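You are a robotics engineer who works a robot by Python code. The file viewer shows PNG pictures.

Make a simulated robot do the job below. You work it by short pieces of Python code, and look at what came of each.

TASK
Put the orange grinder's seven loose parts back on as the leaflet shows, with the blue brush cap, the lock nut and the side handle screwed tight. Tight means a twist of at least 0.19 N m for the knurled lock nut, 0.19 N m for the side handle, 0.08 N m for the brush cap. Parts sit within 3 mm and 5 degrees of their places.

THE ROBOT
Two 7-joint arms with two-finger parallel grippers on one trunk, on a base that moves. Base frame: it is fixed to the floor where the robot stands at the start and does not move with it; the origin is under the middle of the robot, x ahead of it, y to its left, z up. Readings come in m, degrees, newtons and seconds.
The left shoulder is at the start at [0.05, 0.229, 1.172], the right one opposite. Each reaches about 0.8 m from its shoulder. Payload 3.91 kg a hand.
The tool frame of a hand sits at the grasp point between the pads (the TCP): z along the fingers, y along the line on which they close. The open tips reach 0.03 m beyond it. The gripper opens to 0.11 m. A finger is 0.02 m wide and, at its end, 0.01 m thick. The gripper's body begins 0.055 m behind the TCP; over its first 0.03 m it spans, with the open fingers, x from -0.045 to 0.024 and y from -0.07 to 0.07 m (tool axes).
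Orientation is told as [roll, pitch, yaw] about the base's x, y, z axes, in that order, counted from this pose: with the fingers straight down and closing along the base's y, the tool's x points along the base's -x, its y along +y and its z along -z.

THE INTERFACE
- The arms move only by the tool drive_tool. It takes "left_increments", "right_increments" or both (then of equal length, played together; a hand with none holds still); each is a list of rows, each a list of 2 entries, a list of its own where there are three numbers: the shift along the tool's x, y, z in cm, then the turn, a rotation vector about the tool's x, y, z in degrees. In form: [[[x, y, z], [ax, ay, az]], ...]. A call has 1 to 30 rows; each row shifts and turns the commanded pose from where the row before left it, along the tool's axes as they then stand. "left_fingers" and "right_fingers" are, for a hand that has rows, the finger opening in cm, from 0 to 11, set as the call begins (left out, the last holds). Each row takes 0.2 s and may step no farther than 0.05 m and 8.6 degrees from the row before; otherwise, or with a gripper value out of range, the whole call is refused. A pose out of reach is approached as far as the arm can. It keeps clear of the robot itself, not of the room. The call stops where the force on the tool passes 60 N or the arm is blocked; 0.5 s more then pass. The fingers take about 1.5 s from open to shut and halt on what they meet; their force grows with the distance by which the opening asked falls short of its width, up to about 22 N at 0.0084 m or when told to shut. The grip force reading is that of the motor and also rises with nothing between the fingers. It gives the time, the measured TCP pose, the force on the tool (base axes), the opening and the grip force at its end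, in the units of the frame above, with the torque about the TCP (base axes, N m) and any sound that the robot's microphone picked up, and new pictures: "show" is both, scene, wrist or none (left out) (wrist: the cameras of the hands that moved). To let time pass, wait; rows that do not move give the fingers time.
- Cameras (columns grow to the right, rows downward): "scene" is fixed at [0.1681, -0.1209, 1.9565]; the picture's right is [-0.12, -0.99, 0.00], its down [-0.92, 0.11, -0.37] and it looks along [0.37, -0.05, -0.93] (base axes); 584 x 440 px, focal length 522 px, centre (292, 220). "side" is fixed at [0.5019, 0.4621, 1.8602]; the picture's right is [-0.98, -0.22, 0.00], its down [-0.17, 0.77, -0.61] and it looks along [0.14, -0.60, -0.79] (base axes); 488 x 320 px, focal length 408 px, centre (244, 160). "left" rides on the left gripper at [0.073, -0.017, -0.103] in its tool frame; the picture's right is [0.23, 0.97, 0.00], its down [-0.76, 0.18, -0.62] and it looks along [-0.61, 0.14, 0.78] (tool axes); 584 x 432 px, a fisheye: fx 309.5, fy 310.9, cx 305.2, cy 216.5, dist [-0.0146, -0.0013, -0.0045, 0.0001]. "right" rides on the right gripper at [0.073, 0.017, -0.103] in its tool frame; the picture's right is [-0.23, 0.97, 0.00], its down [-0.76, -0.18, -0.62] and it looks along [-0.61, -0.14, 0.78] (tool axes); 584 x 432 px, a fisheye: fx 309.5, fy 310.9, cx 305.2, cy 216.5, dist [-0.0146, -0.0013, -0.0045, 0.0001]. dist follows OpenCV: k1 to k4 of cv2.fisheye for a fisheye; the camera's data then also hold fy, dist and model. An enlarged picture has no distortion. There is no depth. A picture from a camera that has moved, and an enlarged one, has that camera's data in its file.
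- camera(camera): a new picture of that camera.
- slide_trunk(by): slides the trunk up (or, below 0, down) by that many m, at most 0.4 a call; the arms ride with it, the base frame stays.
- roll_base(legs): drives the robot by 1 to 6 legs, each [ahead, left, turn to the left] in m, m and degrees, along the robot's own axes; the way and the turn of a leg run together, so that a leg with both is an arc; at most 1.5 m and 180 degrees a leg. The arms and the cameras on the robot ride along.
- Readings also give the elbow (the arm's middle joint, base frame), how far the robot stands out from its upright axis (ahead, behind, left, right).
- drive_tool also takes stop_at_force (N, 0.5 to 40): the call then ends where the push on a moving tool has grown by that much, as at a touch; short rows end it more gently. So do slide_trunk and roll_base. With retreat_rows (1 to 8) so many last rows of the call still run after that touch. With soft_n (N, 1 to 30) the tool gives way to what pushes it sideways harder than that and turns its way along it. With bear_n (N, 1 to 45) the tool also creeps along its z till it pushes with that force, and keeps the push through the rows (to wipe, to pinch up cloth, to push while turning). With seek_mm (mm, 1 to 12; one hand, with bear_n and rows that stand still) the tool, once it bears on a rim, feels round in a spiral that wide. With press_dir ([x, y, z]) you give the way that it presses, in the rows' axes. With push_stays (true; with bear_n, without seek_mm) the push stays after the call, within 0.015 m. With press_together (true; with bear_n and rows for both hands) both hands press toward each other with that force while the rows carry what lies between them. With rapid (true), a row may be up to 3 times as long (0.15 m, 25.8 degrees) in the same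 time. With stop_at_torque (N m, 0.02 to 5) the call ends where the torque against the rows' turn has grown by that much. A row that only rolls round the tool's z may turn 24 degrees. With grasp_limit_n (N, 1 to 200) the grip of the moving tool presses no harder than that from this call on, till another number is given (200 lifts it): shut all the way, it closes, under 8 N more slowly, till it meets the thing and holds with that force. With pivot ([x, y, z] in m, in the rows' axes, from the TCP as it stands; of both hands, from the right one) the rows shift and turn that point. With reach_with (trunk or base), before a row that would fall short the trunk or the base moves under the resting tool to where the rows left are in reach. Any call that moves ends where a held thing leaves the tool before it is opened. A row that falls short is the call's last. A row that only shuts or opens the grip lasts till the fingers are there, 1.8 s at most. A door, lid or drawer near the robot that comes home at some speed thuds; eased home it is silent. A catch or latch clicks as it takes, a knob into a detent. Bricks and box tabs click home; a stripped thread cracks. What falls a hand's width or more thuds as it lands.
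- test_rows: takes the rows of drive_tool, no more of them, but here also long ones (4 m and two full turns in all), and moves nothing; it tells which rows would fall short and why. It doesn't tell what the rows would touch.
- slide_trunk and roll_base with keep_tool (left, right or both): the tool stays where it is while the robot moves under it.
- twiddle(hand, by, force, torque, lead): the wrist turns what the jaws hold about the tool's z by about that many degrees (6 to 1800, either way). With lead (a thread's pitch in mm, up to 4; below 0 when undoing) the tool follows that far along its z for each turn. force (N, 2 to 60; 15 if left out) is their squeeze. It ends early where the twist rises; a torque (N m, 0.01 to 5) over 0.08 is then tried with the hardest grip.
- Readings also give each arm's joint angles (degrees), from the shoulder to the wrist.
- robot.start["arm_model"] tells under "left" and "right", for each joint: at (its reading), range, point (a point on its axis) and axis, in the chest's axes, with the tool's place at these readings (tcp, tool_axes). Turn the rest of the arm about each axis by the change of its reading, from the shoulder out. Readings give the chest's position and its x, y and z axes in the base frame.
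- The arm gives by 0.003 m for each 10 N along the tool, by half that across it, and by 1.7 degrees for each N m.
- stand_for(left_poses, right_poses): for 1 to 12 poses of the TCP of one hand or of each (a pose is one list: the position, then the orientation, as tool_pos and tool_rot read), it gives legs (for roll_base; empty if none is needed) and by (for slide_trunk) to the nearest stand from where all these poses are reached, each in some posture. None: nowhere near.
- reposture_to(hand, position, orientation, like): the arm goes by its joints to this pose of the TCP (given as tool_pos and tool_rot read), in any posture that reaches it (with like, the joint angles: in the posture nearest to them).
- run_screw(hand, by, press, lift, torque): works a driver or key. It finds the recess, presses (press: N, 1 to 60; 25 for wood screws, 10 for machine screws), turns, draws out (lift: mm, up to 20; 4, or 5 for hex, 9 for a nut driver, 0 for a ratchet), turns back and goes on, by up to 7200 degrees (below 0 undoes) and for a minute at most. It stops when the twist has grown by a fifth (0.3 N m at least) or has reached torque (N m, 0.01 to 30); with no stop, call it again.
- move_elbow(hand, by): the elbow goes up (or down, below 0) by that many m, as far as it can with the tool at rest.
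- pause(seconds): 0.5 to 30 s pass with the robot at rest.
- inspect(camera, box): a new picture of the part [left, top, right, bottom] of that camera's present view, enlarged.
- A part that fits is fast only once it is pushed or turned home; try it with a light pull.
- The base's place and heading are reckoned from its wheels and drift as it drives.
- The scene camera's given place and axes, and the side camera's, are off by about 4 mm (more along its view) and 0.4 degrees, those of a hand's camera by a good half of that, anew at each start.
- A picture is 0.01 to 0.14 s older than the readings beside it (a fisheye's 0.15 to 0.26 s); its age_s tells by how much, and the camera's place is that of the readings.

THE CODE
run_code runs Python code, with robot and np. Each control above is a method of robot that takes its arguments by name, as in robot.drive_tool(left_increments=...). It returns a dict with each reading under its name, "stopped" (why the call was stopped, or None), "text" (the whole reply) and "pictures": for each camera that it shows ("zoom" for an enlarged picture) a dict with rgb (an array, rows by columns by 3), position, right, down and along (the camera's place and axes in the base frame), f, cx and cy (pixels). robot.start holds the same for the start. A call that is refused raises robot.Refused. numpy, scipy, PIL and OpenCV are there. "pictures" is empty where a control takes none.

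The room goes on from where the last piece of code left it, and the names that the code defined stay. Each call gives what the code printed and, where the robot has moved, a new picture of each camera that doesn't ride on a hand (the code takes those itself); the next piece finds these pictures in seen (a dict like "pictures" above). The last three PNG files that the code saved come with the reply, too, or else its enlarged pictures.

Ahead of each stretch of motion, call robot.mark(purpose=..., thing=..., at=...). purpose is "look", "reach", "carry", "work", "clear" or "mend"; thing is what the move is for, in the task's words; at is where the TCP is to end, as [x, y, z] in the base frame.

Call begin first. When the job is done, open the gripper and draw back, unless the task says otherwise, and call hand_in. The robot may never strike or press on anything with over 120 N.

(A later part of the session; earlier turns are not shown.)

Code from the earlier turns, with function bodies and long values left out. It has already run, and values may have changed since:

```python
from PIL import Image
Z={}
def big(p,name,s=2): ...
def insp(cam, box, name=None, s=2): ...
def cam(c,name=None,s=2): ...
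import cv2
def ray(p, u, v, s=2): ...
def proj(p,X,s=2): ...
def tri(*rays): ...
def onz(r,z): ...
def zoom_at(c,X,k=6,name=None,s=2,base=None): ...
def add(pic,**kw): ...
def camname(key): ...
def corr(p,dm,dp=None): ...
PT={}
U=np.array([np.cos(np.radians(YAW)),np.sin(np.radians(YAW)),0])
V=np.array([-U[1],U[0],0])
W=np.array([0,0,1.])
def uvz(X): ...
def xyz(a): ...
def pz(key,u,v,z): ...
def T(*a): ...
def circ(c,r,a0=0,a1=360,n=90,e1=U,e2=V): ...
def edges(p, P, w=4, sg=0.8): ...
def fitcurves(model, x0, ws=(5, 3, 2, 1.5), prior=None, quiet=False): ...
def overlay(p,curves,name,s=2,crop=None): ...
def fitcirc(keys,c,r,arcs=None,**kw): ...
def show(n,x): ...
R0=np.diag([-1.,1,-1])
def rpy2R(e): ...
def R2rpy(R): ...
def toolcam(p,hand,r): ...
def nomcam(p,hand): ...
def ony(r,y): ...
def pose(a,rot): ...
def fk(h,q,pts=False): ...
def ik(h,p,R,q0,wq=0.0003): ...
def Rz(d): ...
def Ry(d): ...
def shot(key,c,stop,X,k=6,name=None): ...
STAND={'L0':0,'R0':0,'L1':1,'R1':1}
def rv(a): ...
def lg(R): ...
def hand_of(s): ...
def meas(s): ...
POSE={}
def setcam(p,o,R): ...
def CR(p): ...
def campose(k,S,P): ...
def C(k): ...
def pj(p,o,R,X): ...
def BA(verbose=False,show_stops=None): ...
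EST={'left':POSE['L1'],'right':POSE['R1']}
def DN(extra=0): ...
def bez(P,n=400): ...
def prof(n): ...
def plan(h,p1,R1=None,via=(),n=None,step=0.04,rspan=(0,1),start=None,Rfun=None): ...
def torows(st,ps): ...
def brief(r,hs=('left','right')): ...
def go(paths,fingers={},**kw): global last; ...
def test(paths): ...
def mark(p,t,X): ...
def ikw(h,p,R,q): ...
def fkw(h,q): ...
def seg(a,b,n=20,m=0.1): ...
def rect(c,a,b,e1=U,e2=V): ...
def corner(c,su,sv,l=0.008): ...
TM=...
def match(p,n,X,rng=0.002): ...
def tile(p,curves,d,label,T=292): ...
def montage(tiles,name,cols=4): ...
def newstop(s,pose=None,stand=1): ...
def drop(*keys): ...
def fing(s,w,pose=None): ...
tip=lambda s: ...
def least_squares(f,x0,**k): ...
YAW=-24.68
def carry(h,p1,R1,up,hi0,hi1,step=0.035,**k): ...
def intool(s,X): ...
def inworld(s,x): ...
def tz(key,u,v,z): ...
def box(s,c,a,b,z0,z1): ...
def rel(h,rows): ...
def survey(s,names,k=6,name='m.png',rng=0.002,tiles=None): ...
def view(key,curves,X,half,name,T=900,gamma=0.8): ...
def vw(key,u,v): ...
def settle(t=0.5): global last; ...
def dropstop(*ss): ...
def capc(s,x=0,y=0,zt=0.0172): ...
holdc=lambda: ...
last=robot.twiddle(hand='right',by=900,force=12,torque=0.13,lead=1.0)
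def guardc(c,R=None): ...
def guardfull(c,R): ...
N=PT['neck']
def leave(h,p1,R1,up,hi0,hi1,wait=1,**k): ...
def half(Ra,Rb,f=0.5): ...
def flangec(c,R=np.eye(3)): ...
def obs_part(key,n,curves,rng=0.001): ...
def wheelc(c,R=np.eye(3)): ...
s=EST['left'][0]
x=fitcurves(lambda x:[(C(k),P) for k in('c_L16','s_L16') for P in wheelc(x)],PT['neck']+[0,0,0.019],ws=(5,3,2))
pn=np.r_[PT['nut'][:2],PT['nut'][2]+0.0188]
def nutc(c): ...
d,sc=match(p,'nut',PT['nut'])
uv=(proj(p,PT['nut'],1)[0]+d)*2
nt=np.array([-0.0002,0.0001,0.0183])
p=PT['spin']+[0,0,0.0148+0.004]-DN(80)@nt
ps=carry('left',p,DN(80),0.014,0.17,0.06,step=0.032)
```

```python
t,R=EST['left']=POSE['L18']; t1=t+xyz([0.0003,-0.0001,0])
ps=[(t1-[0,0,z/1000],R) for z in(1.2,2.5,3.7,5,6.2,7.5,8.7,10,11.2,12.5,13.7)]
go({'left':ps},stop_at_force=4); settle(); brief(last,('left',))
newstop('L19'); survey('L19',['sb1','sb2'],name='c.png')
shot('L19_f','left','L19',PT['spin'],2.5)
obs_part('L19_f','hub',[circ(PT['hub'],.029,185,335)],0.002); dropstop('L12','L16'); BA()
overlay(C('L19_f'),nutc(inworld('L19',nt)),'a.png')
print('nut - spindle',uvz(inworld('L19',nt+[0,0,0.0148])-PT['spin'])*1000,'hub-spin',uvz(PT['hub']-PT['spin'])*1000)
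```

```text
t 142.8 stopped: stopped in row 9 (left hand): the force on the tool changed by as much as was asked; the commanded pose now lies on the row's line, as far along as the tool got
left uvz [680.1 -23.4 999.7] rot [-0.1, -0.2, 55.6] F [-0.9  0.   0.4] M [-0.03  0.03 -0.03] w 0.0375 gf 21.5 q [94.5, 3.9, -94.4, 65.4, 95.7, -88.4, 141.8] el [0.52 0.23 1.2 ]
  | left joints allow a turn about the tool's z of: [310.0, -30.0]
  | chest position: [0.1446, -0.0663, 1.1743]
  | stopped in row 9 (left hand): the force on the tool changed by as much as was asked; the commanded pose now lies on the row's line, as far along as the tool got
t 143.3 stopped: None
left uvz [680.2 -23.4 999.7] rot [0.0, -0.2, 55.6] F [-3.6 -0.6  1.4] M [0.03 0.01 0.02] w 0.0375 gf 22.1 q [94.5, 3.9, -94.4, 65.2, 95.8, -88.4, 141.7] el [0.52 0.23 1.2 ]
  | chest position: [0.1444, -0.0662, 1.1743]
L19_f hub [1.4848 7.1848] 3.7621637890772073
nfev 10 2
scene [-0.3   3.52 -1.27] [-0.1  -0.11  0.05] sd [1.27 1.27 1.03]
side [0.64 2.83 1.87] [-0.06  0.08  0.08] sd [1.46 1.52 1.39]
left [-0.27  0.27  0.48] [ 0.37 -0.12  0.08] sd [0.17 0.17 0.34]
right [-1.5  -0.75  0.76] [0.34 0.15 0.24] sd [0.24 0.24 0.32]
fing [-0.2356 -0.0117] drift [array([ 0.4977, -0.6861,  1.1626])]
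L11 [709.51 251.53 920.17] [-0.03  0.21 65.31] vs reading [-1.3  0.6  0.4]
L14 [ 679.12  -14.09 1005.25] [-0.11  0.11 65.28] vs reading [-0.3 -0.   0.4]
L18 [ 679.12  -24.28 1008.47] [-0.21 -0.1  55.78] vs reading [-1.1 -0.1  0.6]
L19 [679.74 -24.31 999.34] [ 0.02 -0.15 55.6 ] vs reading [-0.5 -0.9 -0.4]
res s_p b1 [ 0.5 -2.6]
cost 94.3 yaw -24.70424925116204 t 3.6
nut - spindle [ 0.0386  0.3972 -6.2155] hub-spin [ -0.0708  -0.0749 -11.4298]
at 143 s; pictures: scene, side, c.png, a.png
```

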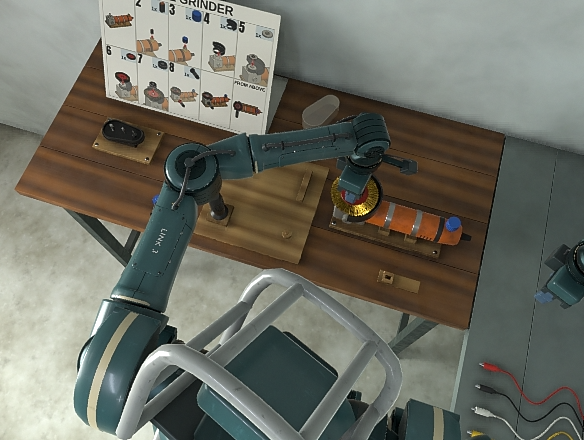

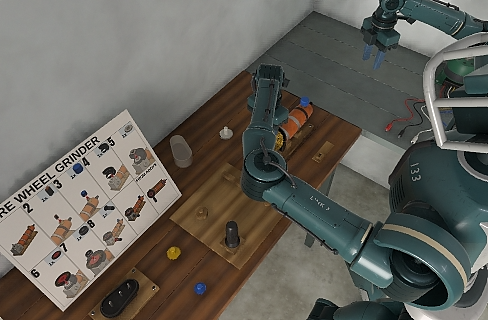

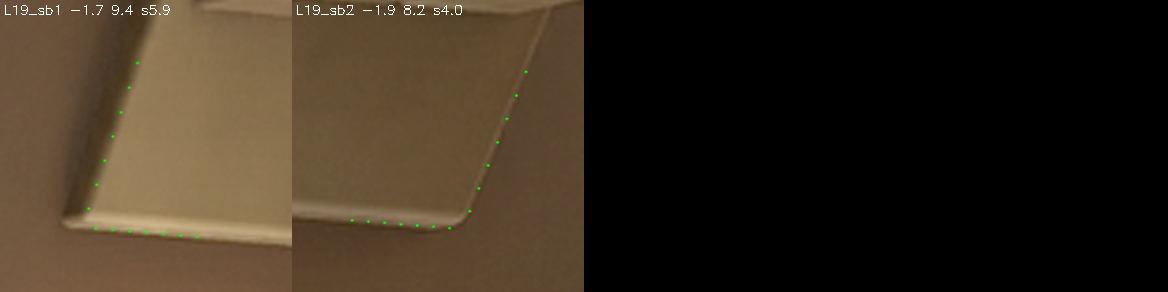

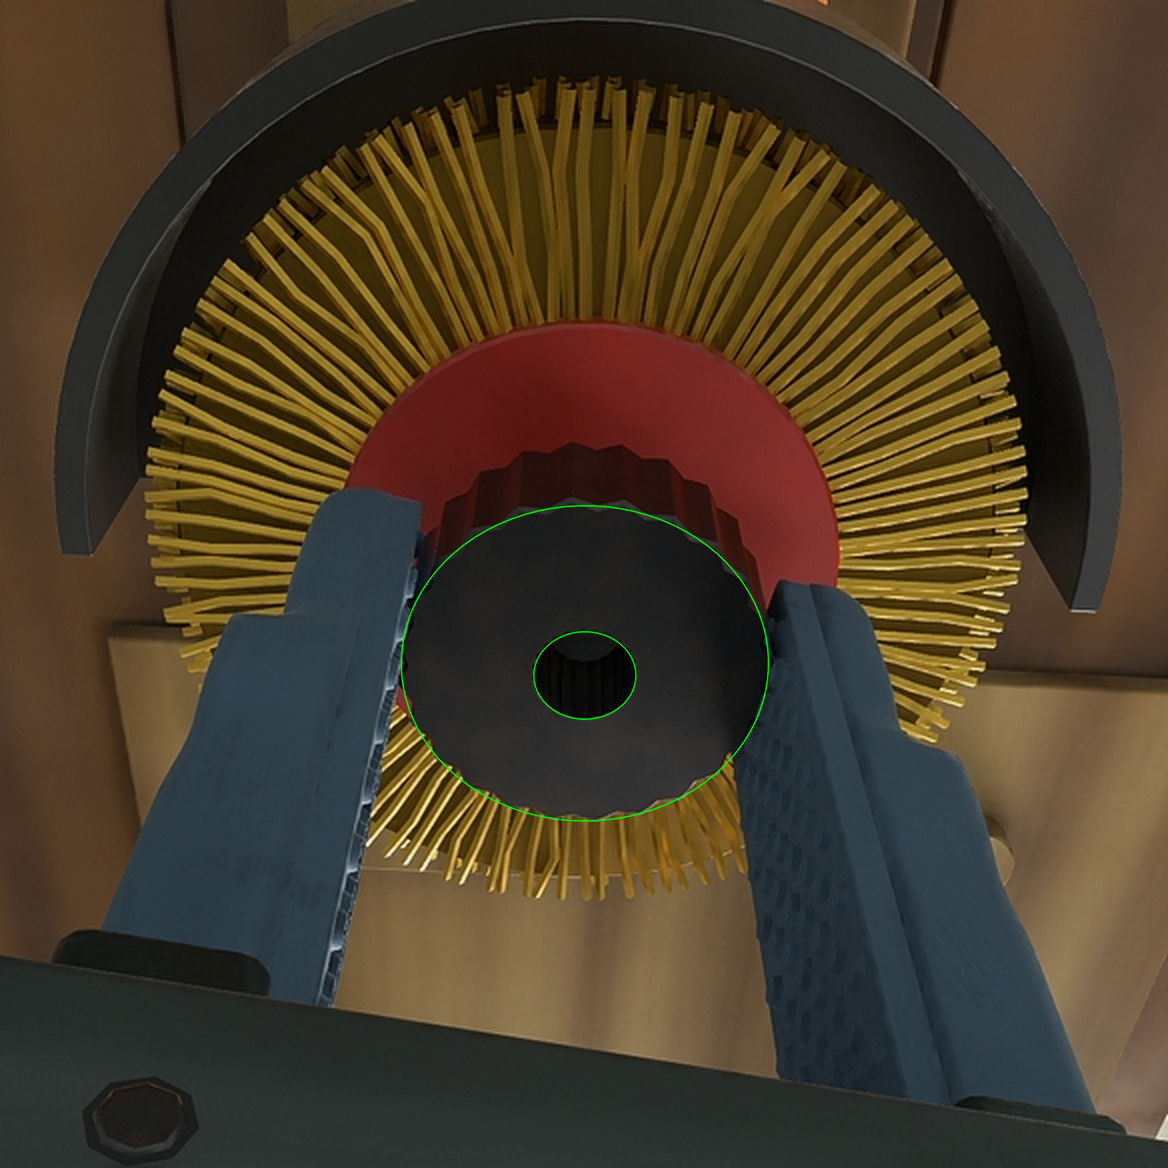

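```python
mark('work','lock nut',PT['spin']+[0,0,0.0217])
EST['left']=POSE['L19']
d=EST['left'][1].T@(-U*0.4)
go({'left':rel('left',[(d[0],d[1],0,0,0,5)]+[(0,0,0,0,0,a) for a in [12]+[18]*13+[12,6]])},{'left':0},grasp_limit_n=14,bear_n=3,stop_at_torque=0.12)
settle(); brief(last,('left',))
newstop('L20'); STAND.pop('L20')
shot('L20_f','left','L20',PT['spin'],2.5); overlay(C('L20_f'),nutc(inworld('L20',nt)),'a.png')
shot('c_L20','scene',None,PT['spin']); view('c_L20',nutc(PT['spin']+[0,0,0.0086]),PT['spin'],0.04,'b.png');
```

```text
t 147.2 stopped: None
left uvz [679.1 -23.3 998. ] rot [0.1, 0.1, 146.7] F [-1.9 -1.9  2.5] M [ 0.04 -0.01  0.06] w 0.0373 gf 13.9 q [88.4, 3.9, -84.4, 65.5, 86.3, -94.3, -127.1] el [0.52 0.23 1.17]
  | left joints allow a turn about the tool's z of: [40.0, -300.0]
  | chest position: [0.1442, -0.0661, 1.1743]
t 147.7 stopped: None
left uvz [679.1 -23.4 998. ] rot [0.1, 0.0, 146.4] F [-2.7 -1.1  3.6] M [0.05 0.   0.03] w 0.0373 gf 13.6 q [88.4, 3.9, -84.4, 65.4, 86.2, -94.3, -127.3] el [0.52 0.23 1.17]
  | chest position: [0.1442, -0.0661, 1.1743]
at 148 s; pictures: scene, side, a.png, b.png
```

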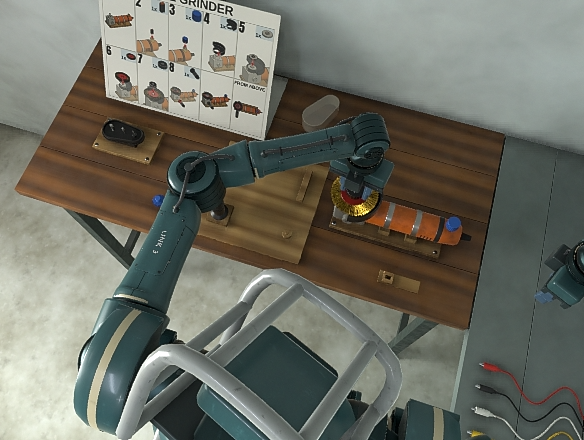

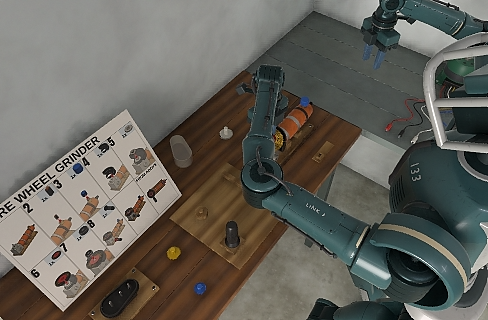

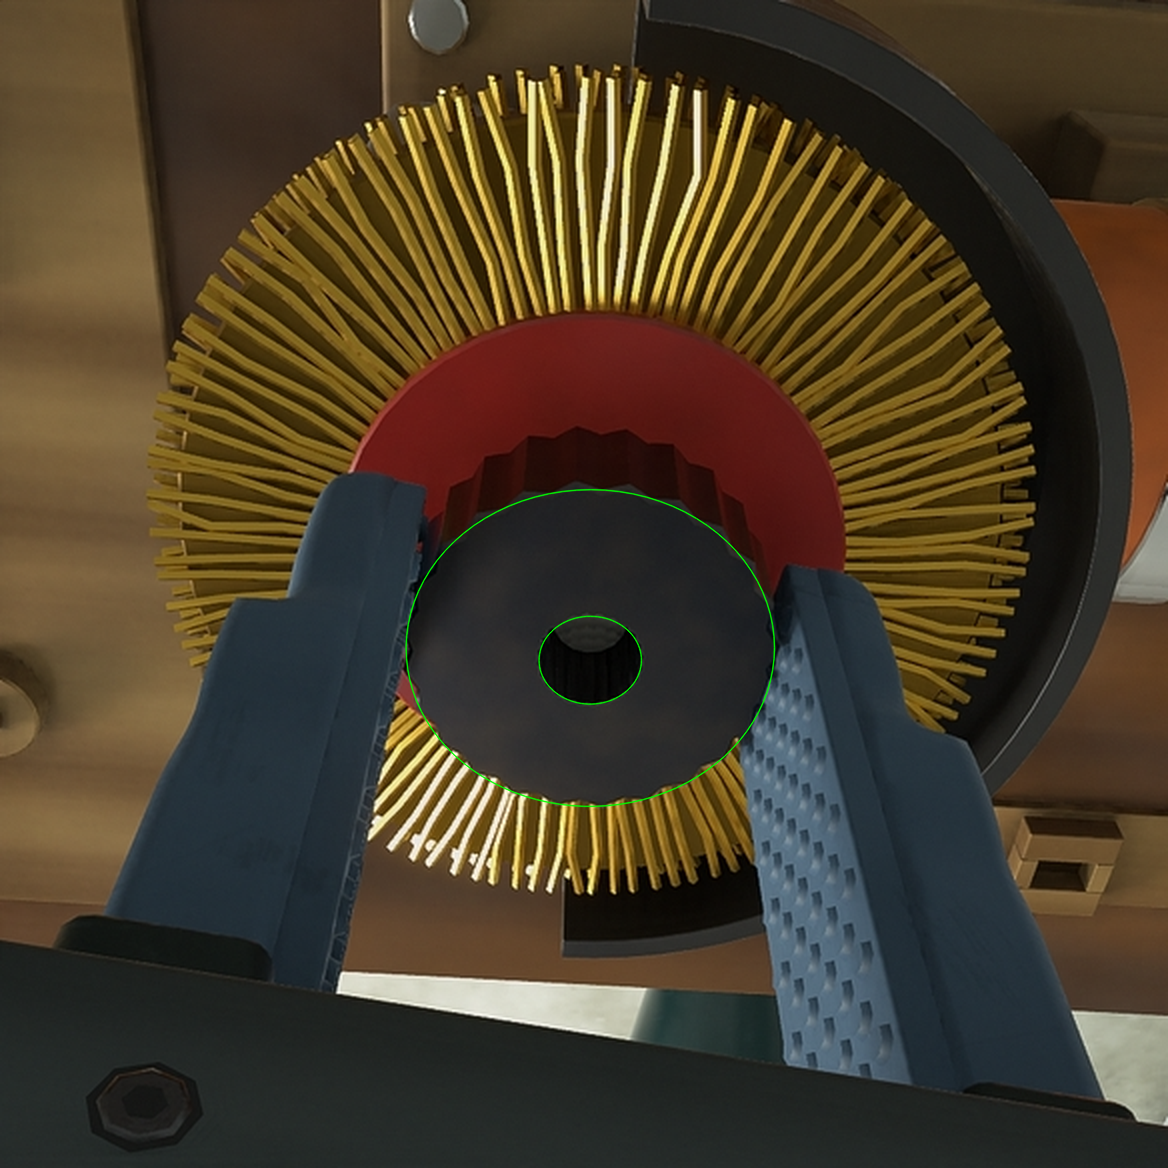

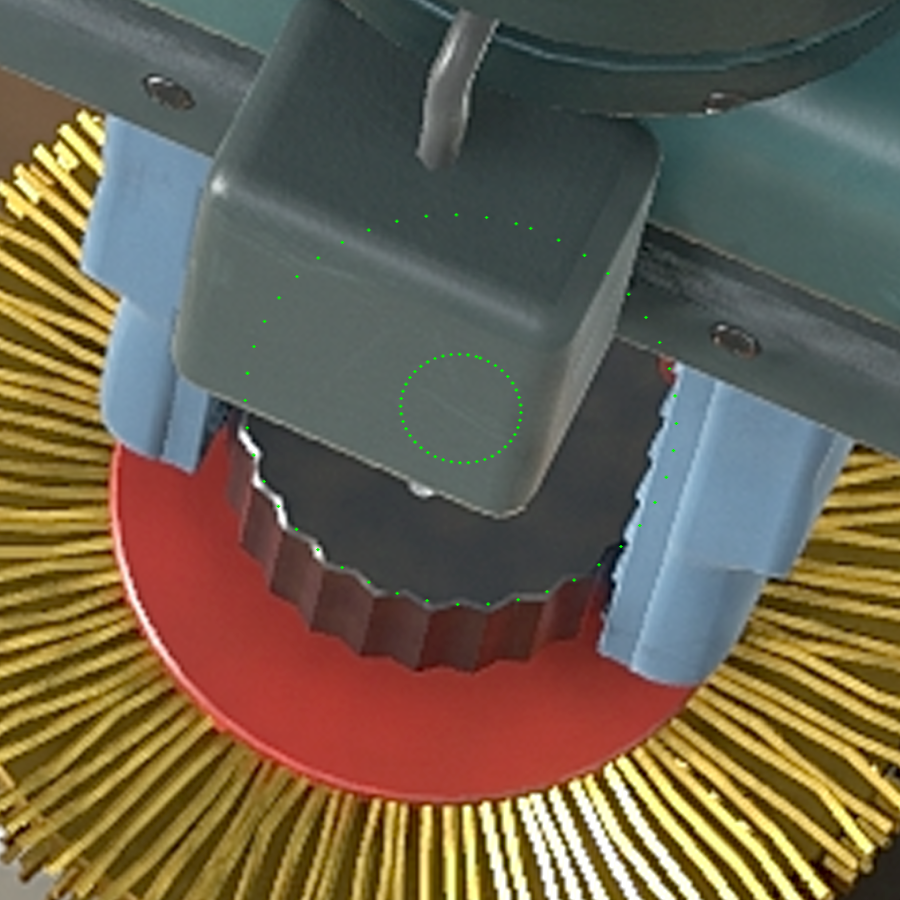

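```python
FW=[5,12]+[18]*13+[12,6]
def back(h,w,fix=(0,0,0),tot=sum(FW)):
    n=int(np.ceil(tot/23))+2; a=np.diff(np.r_[0,prof(n)])*tot
    while a.max()>23.8: n+=1; a=np.diff(np.r_[0,prof(n)])*tot
    return go({h:rel(h,[tuple(fix),(0,0,0)]+[(0,0,0,0,0,-x) for x in a])},{h:w})
def fwd(h,lead,tq,g=14,A=FW):
    return go({h:rel(h,[(0,0,0)]*3+[(0,0,lead*a/360,0,0,a) for a in A])},{h:0},grasp_limit_n=g,stop_at_torque=tq)
def relief(h,k=0.11):
    F=EST[h][1].T@np.array(last[h+'_wrist_force']); return tuple(F*np.array([k,k,0.27]))
for i in range(2):
    back('left',4.9,relief('left'))
    r=fwd('left',1.5,0.12)
    if r['stopped']: break
settle(); brief(last,('left',))
newstop('L21'); STAND.pop('L21')
shot('L21_f','left','L21',PT['spin'],2.5); overlay(C('L21_f'),nutc(inworld('L21',nt)),'a.png')
shot('c_L21','scene',None,PT['spin']); view('c_L21',nutc(PT['spin']+[0,0,0.0086]),PT['spin'],0.04,'b.png');
```

```text
t 151.4 stopped: None
left uvz [680.8 -24.2 998.4] rot [0.2, -0.2, 56.1] F [ 0.2 -1.1 -0.2] M [0.02 0.02 0.  ] w 0.0484 gf 0.0 q [83.7, 2.9, -76.3, 65.0, 78.5, -99.6, 141.3] el [0.52 0.22 1.14]
  | left joints allow a turn about the tool's z of: [310.0, -30.0]
  | chest position: [0.144, -0.0656, 1.1733]
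t 156.4 stopped: None
left uvz [679.8 -25.1 997.2] rot [-0.1, 0.1, 146.5] F [ 2.2 -3.1 -0.9] M [-0.06 -0.02  0.02] w 0.0374 gf 12.4 q [88.1, 4.1, -84.2, 65.9, 85.8, -94.3, -127.1] el [0.52 0.23 1.17]
  | left joints allow a turn about the tool's z of: [40.0, -300.0]
  | chest position: [0.1438, -0.066, 1.1739]
t 160.4 stopped: None
left uvz [682.7 -23.8 996.7] rot [0.2, -0.4, 55.8] F [ 0.1 -0.3  0.4] M [-0.02 -0.03  0.04] w 0.0484 gf 0.1 q [83.9, 2.7, -76.8, 64.6, 78.8, -99.4, 141.0] el [0.52 0.23 1.14]
  | left joints allow a turn about the tool's z of: [310.0, -30.0]
  | chest position: [0.1448, -0.0654, 1.1709]
t 165.5 stopped: None
left uvz [680.2 -24.2 994.9] rot [-0.2, 0.0, 146.4] F [-3.8 -1.   0.1] M [-0.07  0.05  0.02] w 0.0372 gf 12.0 q [86.9, 3.8, -83.5, 65.4, 84.5, -94.5, -127.4] el [0.52 0.23 1.16]
  | left joints allow a turn about the tool's z of: [40.0, -300.0]
  | chest position: [0.143, -0.0661, 1.1783]
t 166.0 stopped: None
left uvz [680.2 -24.2 994.9] rot [-0.2, 0.0, 146.4] F [-3.5 -1.   0.6] M [0.   0.02 0.05] w 0.0372 gf 13.1 q [86.9, 3.8, -83.5, 65.4, 84.5, -94.5, -127.4] el [0.52 0.23 1.16]
  | chest position: [0.143, -0.0661, 1.1783]
at 166 s; pictures: scene, side, a.png, b.png
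```

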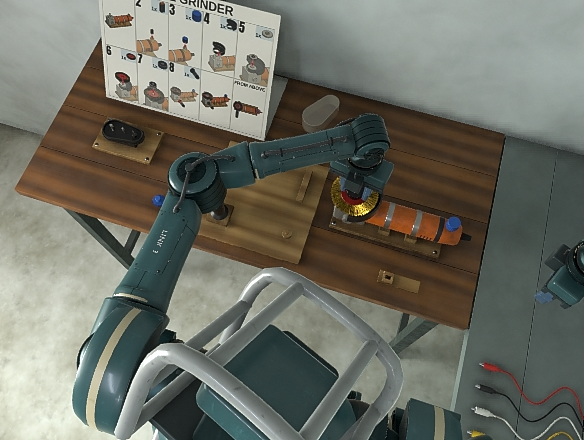

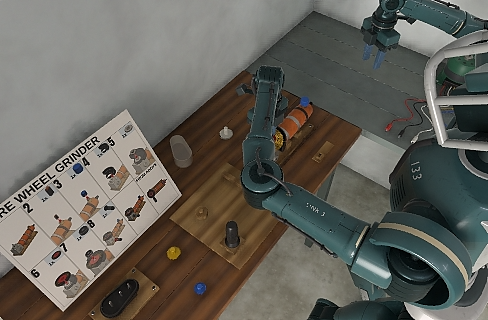

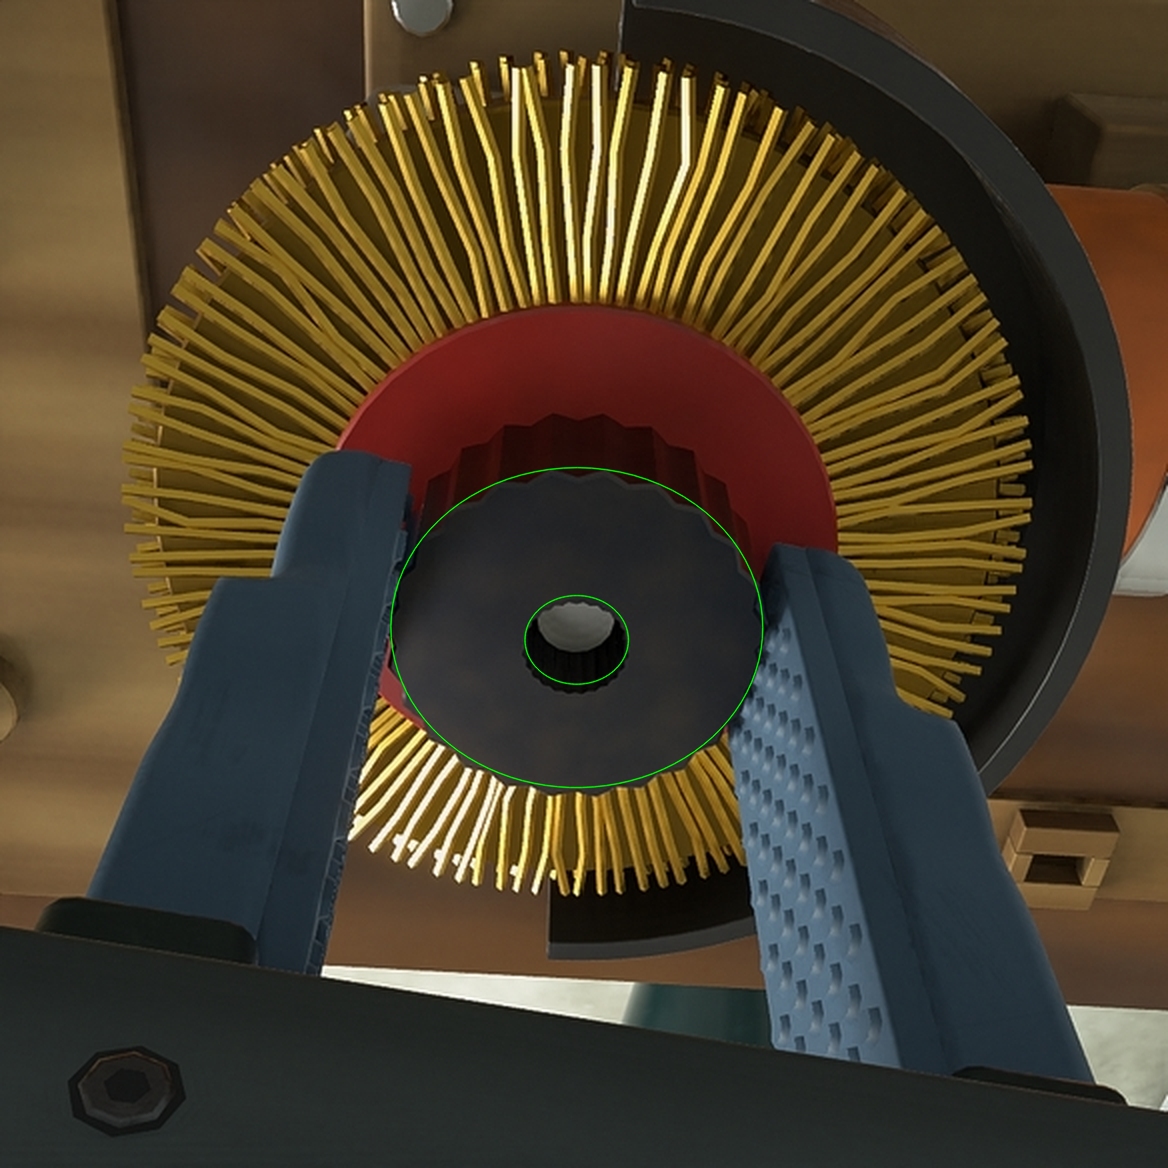

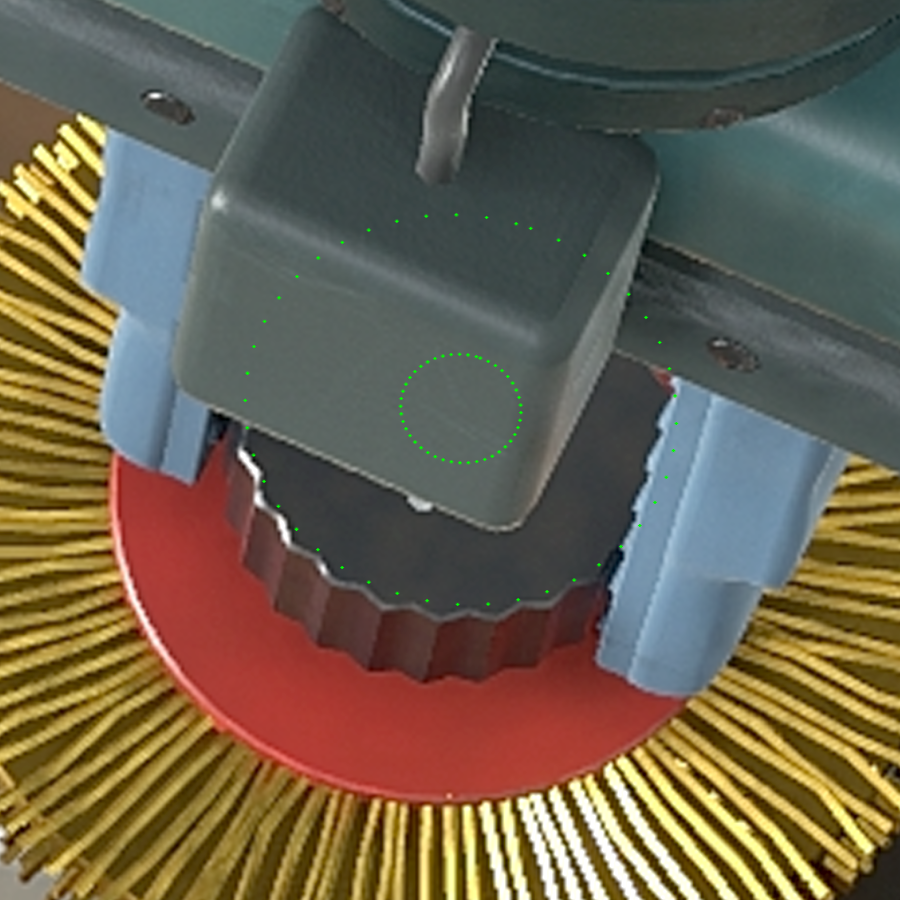

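```python
back('left',4.9,tuple(EST['left'][1].T@xyz([-1.0,-0.1,0.6])),tot=240)
last=robot.twiddle(hand='left',by=720,force=14,torque=0.29,lead=1.5)
brief(last,('left',)); settle()
newstop('L22'); STAND.pop('L22')
shot('L22_f','left','L22',PT['spin'],2.5); overlay(C('L22_f'),nutc(inworld('L22',nt)),'a.png')
shot('c_L22','scene',None,PT['spin']); view('c_L22',nutc(PT['hub']+[0,0,0.0148]),PT['spin'],0.04,'b.png');
```

```text
t 169.3 stopped: None
left uvz [680.  -24.2 995.6] rot [0.2, -0.3, 26.9] F [-0.4 -0.8 -0.7] M [-0.    0.01  0.  ] w 0.0492 gf 0.0 q [81.8, 2.6, -74.6, 65.4, 75.9, -100.3, 112.1] el [0.52 0.22 1.14]
  | left joints allow a turn about the tool's z of: [280.0, -60.0]
  | chest position: [0.1434, -0.0662, 1.1778]
t 199.5 stopped: the twist at the wrist rose to the torque asked for
left uvz [680.  -25.1 992.8] rot [0.1, 0.3, -71.6] F [-0.4 -0.3 -0.2] M [-0.03  0.01  0.  ] w 0.0576 gf 0.0 q [69.4, -3.4, -52.8, 65.2, 52.4, -112.7, 7.1] el [0.5  0.19 1.08]
  | chest position: [0.1434, -0.0661, 1.1778]
  | fingers rolled: 637.0
  | strokes: 6
  | stopped: the twist at the wrist rose to the torque asked for
at 200 s; pictures: scene, side, a.png, b.png
```

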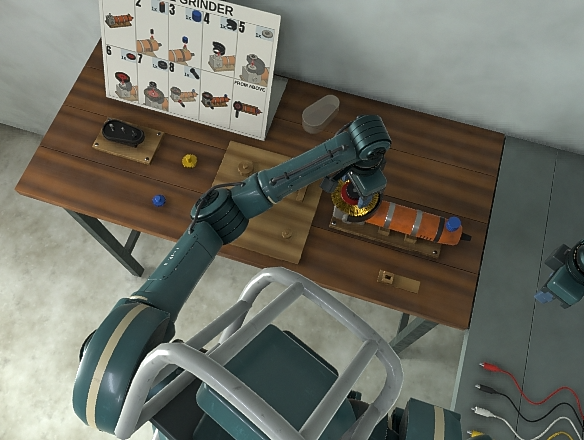

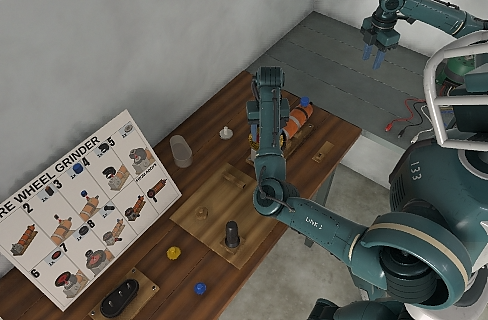

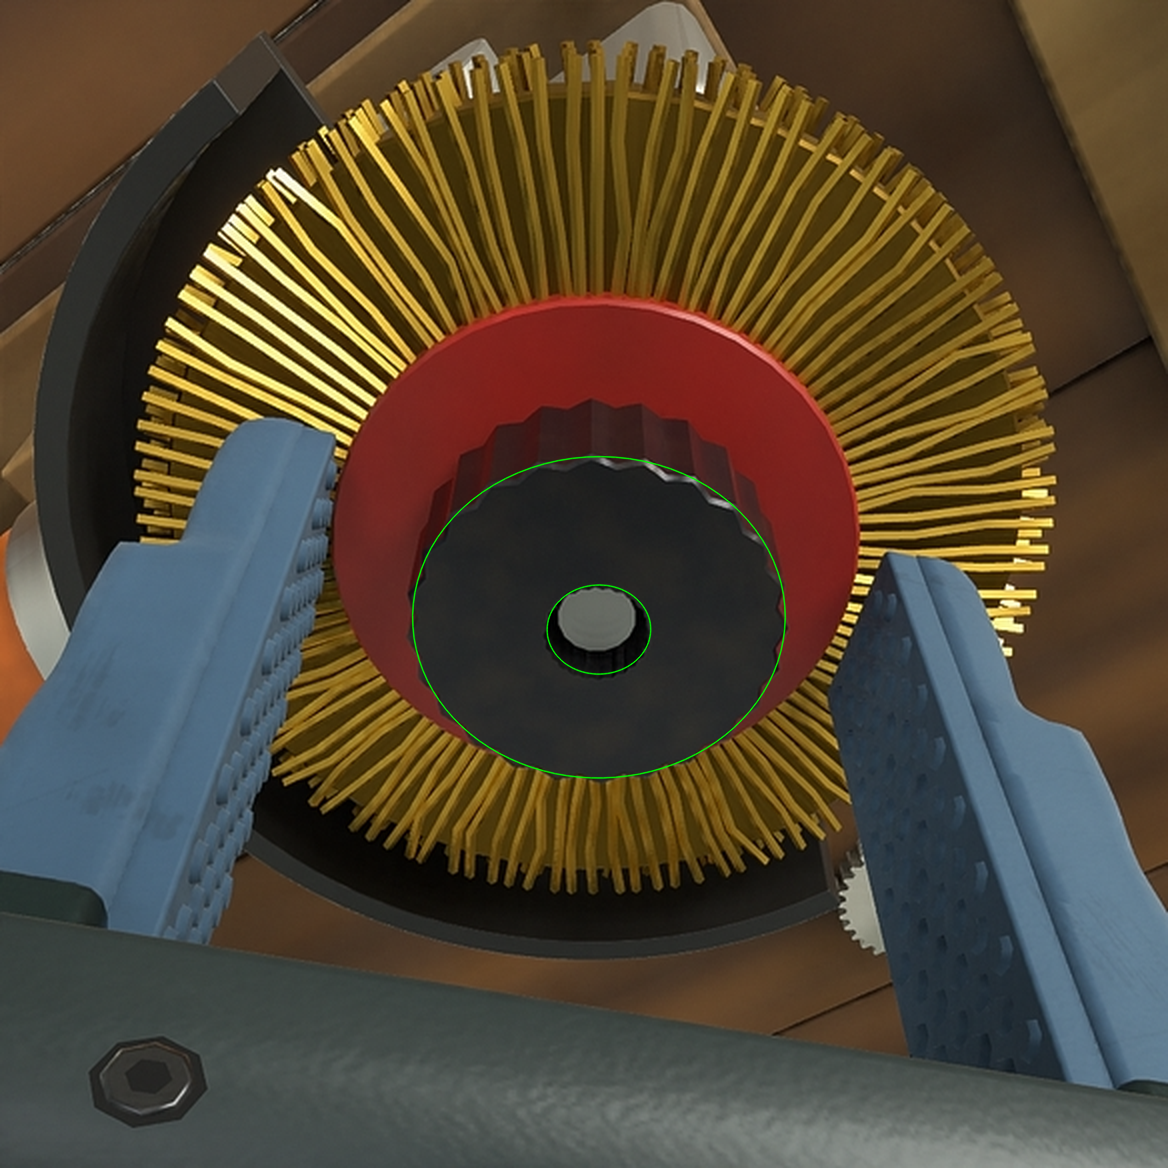

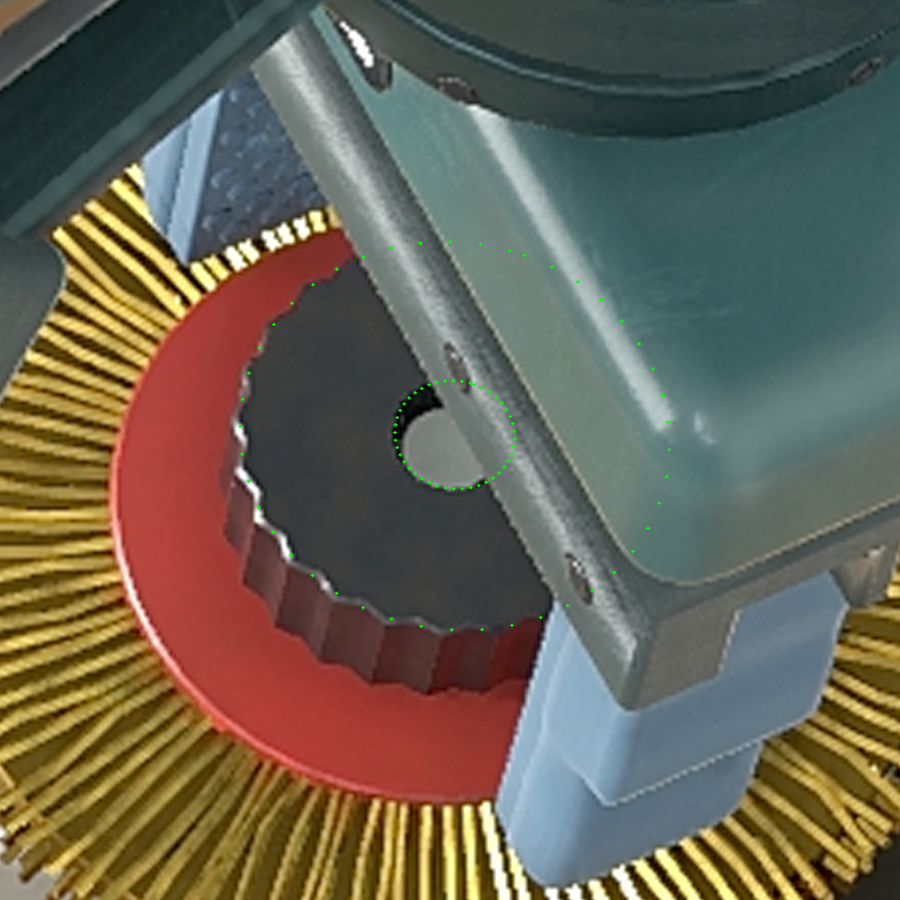

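```python
H=PT['handle']; print('handle',uvz(H),'boss',uvz(PT['boss']),'blk',uvz(PT['hb1']),uvz(PT['hb4']),'board',uvz(PT['b3']),uvz(PT['sb2']))
def rectify(key,o,ex,ey,w,h,res=0.0002,grid=0.01):
    p=C(key); a=np.arange(-w,w,res); b=np.arange(0,h,res); A,B=np.meshgrid(a,b)
    q=proj(p,o+A.reshape(-1,1)*ex+B.reshape(-1,1)*ey,1).reshape(*A.shape,2).astype(np.float32)-.5
    im=cv2.remap(p['rgb'],q[...,0],q[...,1],cv2.INTER_CUBIC); im=(255*(im/255.)**0.6).astype(np.uint8)
    for g in np.arange(0,h,grid): im[int(round(g/res)),::4]=(0,255,0)
    for g in np.arange(0,2*w-1e-6,grid): im[::4,int(round(g/res))]=(0,255,0)
    return im
ims=[]
for k in('L11','l0_handle','s_p','L9'):
    d=H-C(k)['position']; ex=np.cross(d,W); ex/=np.linalg.norm(ex)
    ims.append(rectify(k,H+[0,0,0.01],ex,-W,0.025,0.12,0.00015))
Image.fromarray(np.hstack(ims)).save('a.png')
Image.fromarray(np.vstack([rectify(k,xyz([0.53,-0.024,0.8492]),-V,-U,0.15,0.06,0.00025) for k in('L1','R2','L14','L18')])).save('b.png')
```

```text
handle [0.5849 0.2557 0.9595] boss [ 0.6376 -0.0244  0.8975] blk [0.5601 0.2316 0.8669] [0.6092 0.231  0.8675] board [0.5245 0.0515 0.8543] [ 0.5406 -0.1243  0.8523]
at 200 s; pictures: a.png, b.png
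```

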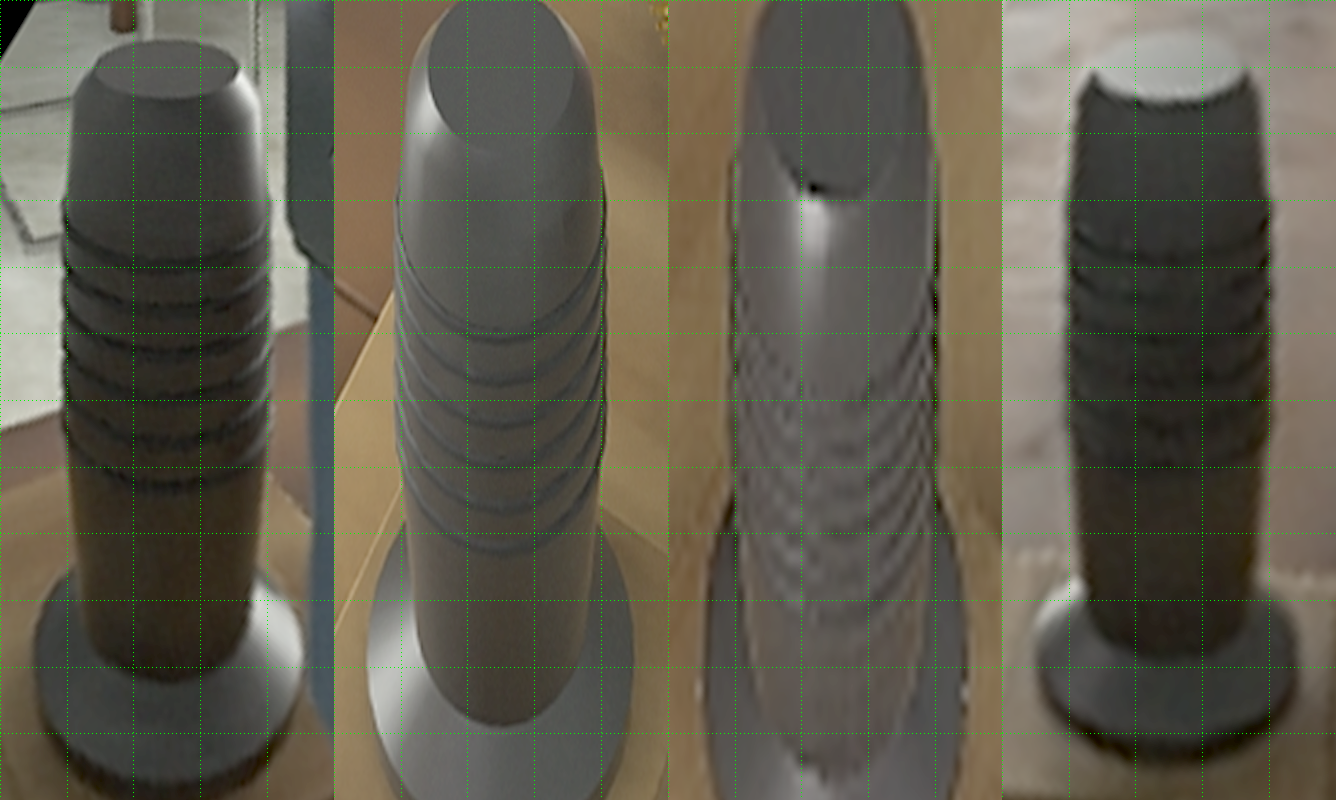

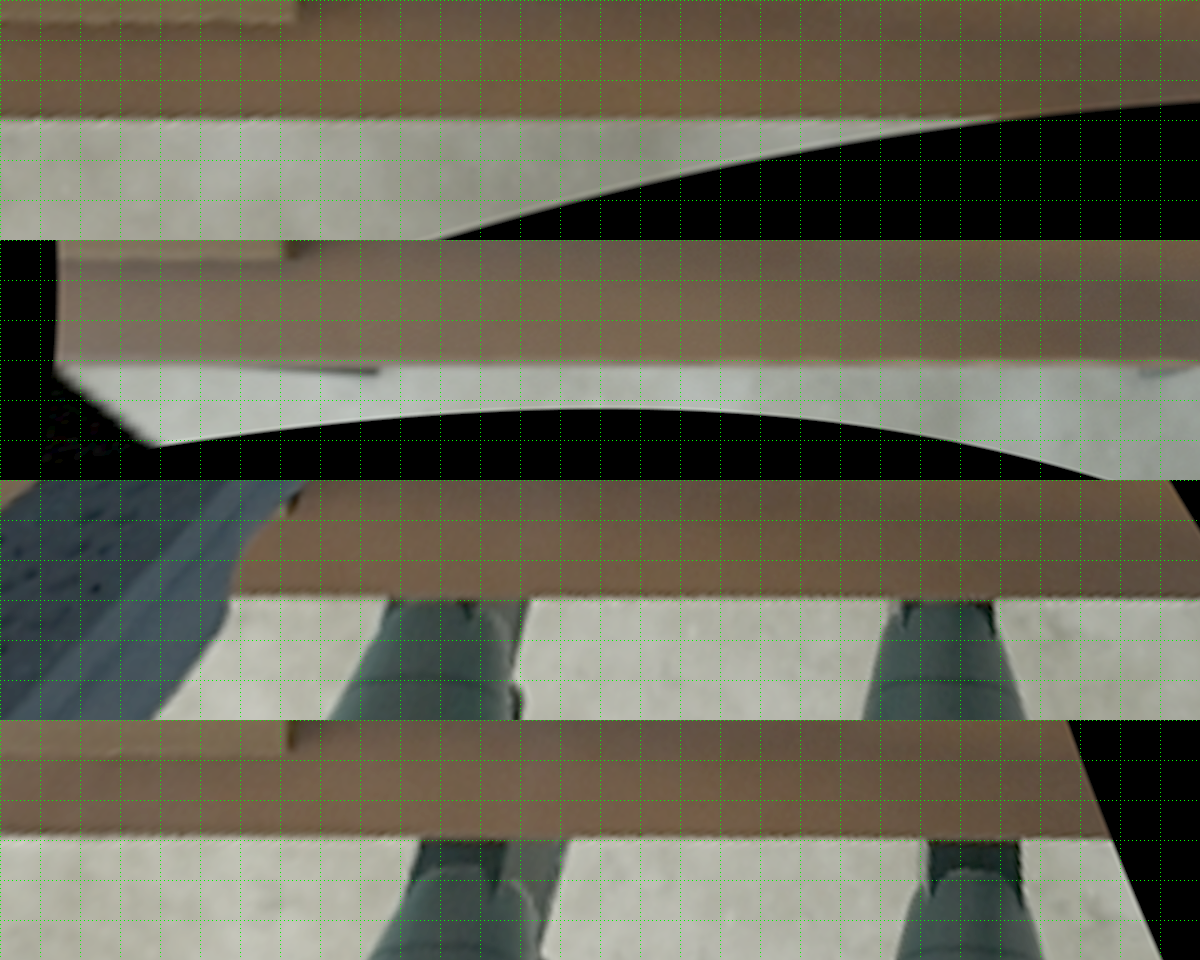

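```python
EST['left']=POSE['L22']
def HOR(e,pitch=-90): return Rz(YAW)@Ry(pitch)@Rz(e)@R0
B=PT['boss']; ph=H+[0,0,0.030-0.036]
E=-70
def way(E,via,end):
    st=(ph+[0,0,0.02],DN(E))
    return plan('left',end,HOR(E),via=via,start=st,step=0.03,rspan=(0.02,0.85))
end=B-U*(0.092-0.006+0.018)
w=way(E,[ph+[0,0,0.045],xyz([0.54,0.16,0.96]),xyz([0.52,0.0,0.90])],end)
for p,R in w: print((uvz(p)*1000).round(0),'tip',(uvz(p+R[:,2]*0.098)*1000).round(0),'body low',[(uvz(p+R@[x,y,-0.055])*1000).round(0)[[0,2]].tolist() for x,y in[(-0.045,-0.07),(0.024,-0.07)]])
pre=[(EST['left'][0]+[0,0,0.04],EST['left'][1]),(ph+[0,0,0.05],DN(E)),(ph,DN(E)),(ph+[0,0,0.02],DN(E))]
test({'left':pre+w+[(end+U*0.016,HOR(E))]})
q=np.array([85,55,-90,110,85,-88,-20.])
for p,R in w[::2]+[w[-1]]:
    q,e,el=ikw('left',p,R,q); print(q.round(0),round(e,2),el.round(2))
```

```text
[584. 254. 977.] tip [584. 254. 879.] body low [[534.0, 1032.0], [510.0, 1032.0]]
[580. 244. 980.] tip [586. 244. 883.] body low [[527.0, 1032.0], [503.0, 1031.0]]
[574. 227. 978.] tip [591. 227. 882.] body low [[515.0, 1024.0], [491.0, 1020.0]]
[567. 207. 974.] tip [597. 207. 880.] body low [[503.0, 1011.0], [480.0, 1004.0]]
[561. 188. 968.] tip [603. 188. 879.] body low [[492.0, 996.0], [471.0, 986.0]]
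[556. 168. 962.] tip [609. 168. 879.] body low [[484.0, 980.0], [464.0, 967.0]]
[551. 148. 955.] tip [615. 148. 880.] body low [[477.0, 964.0], [459.0, 949.0]]
[546. 128. 948.] tip [620. 128. 883.] body low [[472.0, 947.0], [456.0, 930.0]]
[542. 109. 941.] tip [623. 109. 886.] body low [[469.0, 930.0], [455.0, 911.0]]
[539.  89. 934.] tip [626.  89. 890.] body low [[467.0, 914.0], [456.0, 892.0]]
[535.  69. 927.] tip [628.  69. 895.] body low [[467.0, 897.0], [460.0, 875.0]]
[533.  49. 920.] tip [629.  49. 901.] body low [[469.0, 881.0], [465.0, 858.0]]
[531.  28. 913.] tip [629.  28. 907.] body low [[473.0, 866.0], [471.0, 843.0]]
[530.   8. 906.] tip [628.   8. 906.] body low [[475.0, 856.0], [475.0, 832.0]]
[530. -10. 901.] tip [628. -10. 901.] body low [[475.0, 851.0], [475.0, 827.0]]
[532. -21. 898.] tip [630. -21. 898.] body low [[477.0, 848.0], [477.0, 824.0]]
[534. -24. 897.] tip [632. -24. 897.] body low [[479.0, 847.0], [479.0, 823.0]]
every row is in reach
[ 88.  58. -88. 112.  89. -90. -17.] 0.0 [0.39 0.48 1.17]
[ 87.  59. -88. 122.  79. -86.  -7.] 0.0 [0.39 0.49 1.16]
[ 84.  56. -91. 134.  58. -83.  10.] 0.0 [0.4  0.48 1.15]
[  81.   48. -100.  140.   33.  -88.   27.] 0.0 [0.43 0.45 1.13]
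[  76.   35. -110.  140.    8. -100.   38.] 0.0 [0.46 0.39 1.1 ]
[  64.   25. -113.  132.  -18. -110.   35.] 0.0 [0.46 0.34 1.04]
[  52.   18. -113.  119.  -42. -111.   30.] 0.0 [0.44 0.31 0.98]
[  42.   13. -105.  109.  -52. -105.   25.] 0.0 [0.41 0.28 0.94]
[  36.   11.  -99.  106.  -56. -100.   21.] 0.0 [0.39 0.27 0.92]
[  36.   11.  -99.  106.  -56. -100.   21.] 0.0 [0.39 0.27 0.92]
at 200 s; pictures: scene, side
```

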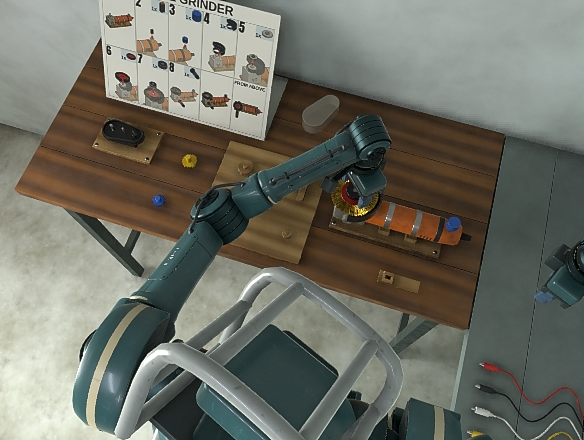

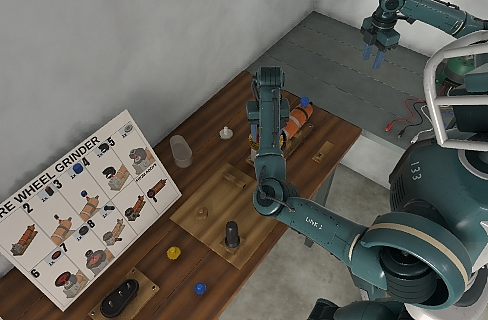

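```python
E=-90
s=EST['left'][0]; p=H+[0,0,0.040]
mark('reach','side handle',ph)
ps=carry('left',p,DN(E),0.024,0.03,0.05,rspan=(0,0.9))
go({'left':ps},{'left':4.8}); settle()
newstop('L23'); big(Z['L23'],'a.png'); survey('L23',['handle','b1','b4'],name='c.png')
shot('c_L23','scene',None,N+[0,0,0.01]); shot('s_L23','side',None,N+[0,0,0.01])
x=fitcurves(lambda x:[(C(k),P) for k in('c_L23','s_L23') for P in nutc(x)],PT['hub']+[0,0,0.0148],ws=(4,3,2)); print('nut top - hub',uvz(x-PT['hub'])*1000)
montage([view(k,guardc(PT['neck'])[:2]+nutc(x),PT['neck']+[0,0,0.015],0.07,None,600) for k in('c_L23','s_L23')],'b.png',2)
```

```text
t 203.4 stopped: None
left uvz [584.9 255.6 999.8] rot [-0.1, 0.0, -114.6] F [-0.6  0.3  0.9] M [ 0.01  0.   -0.01] w 0.0482 gf 0.0 q [80.8, 57.8, -76.1, 111.2, 87.6, -97.5, -37.1] el [0.39 0.48 1.15]
  | left joints allow a turn about the tool's z of: [130.0, -210.0]
  | chest position: [0.1438, -0.0655, 1.1764]
   n 341 med 0.25
nut top - hub [-0.0505  0.1797 14.8564]
at 204 s; pictures: scene, side, a.png, c.png, b.png
```

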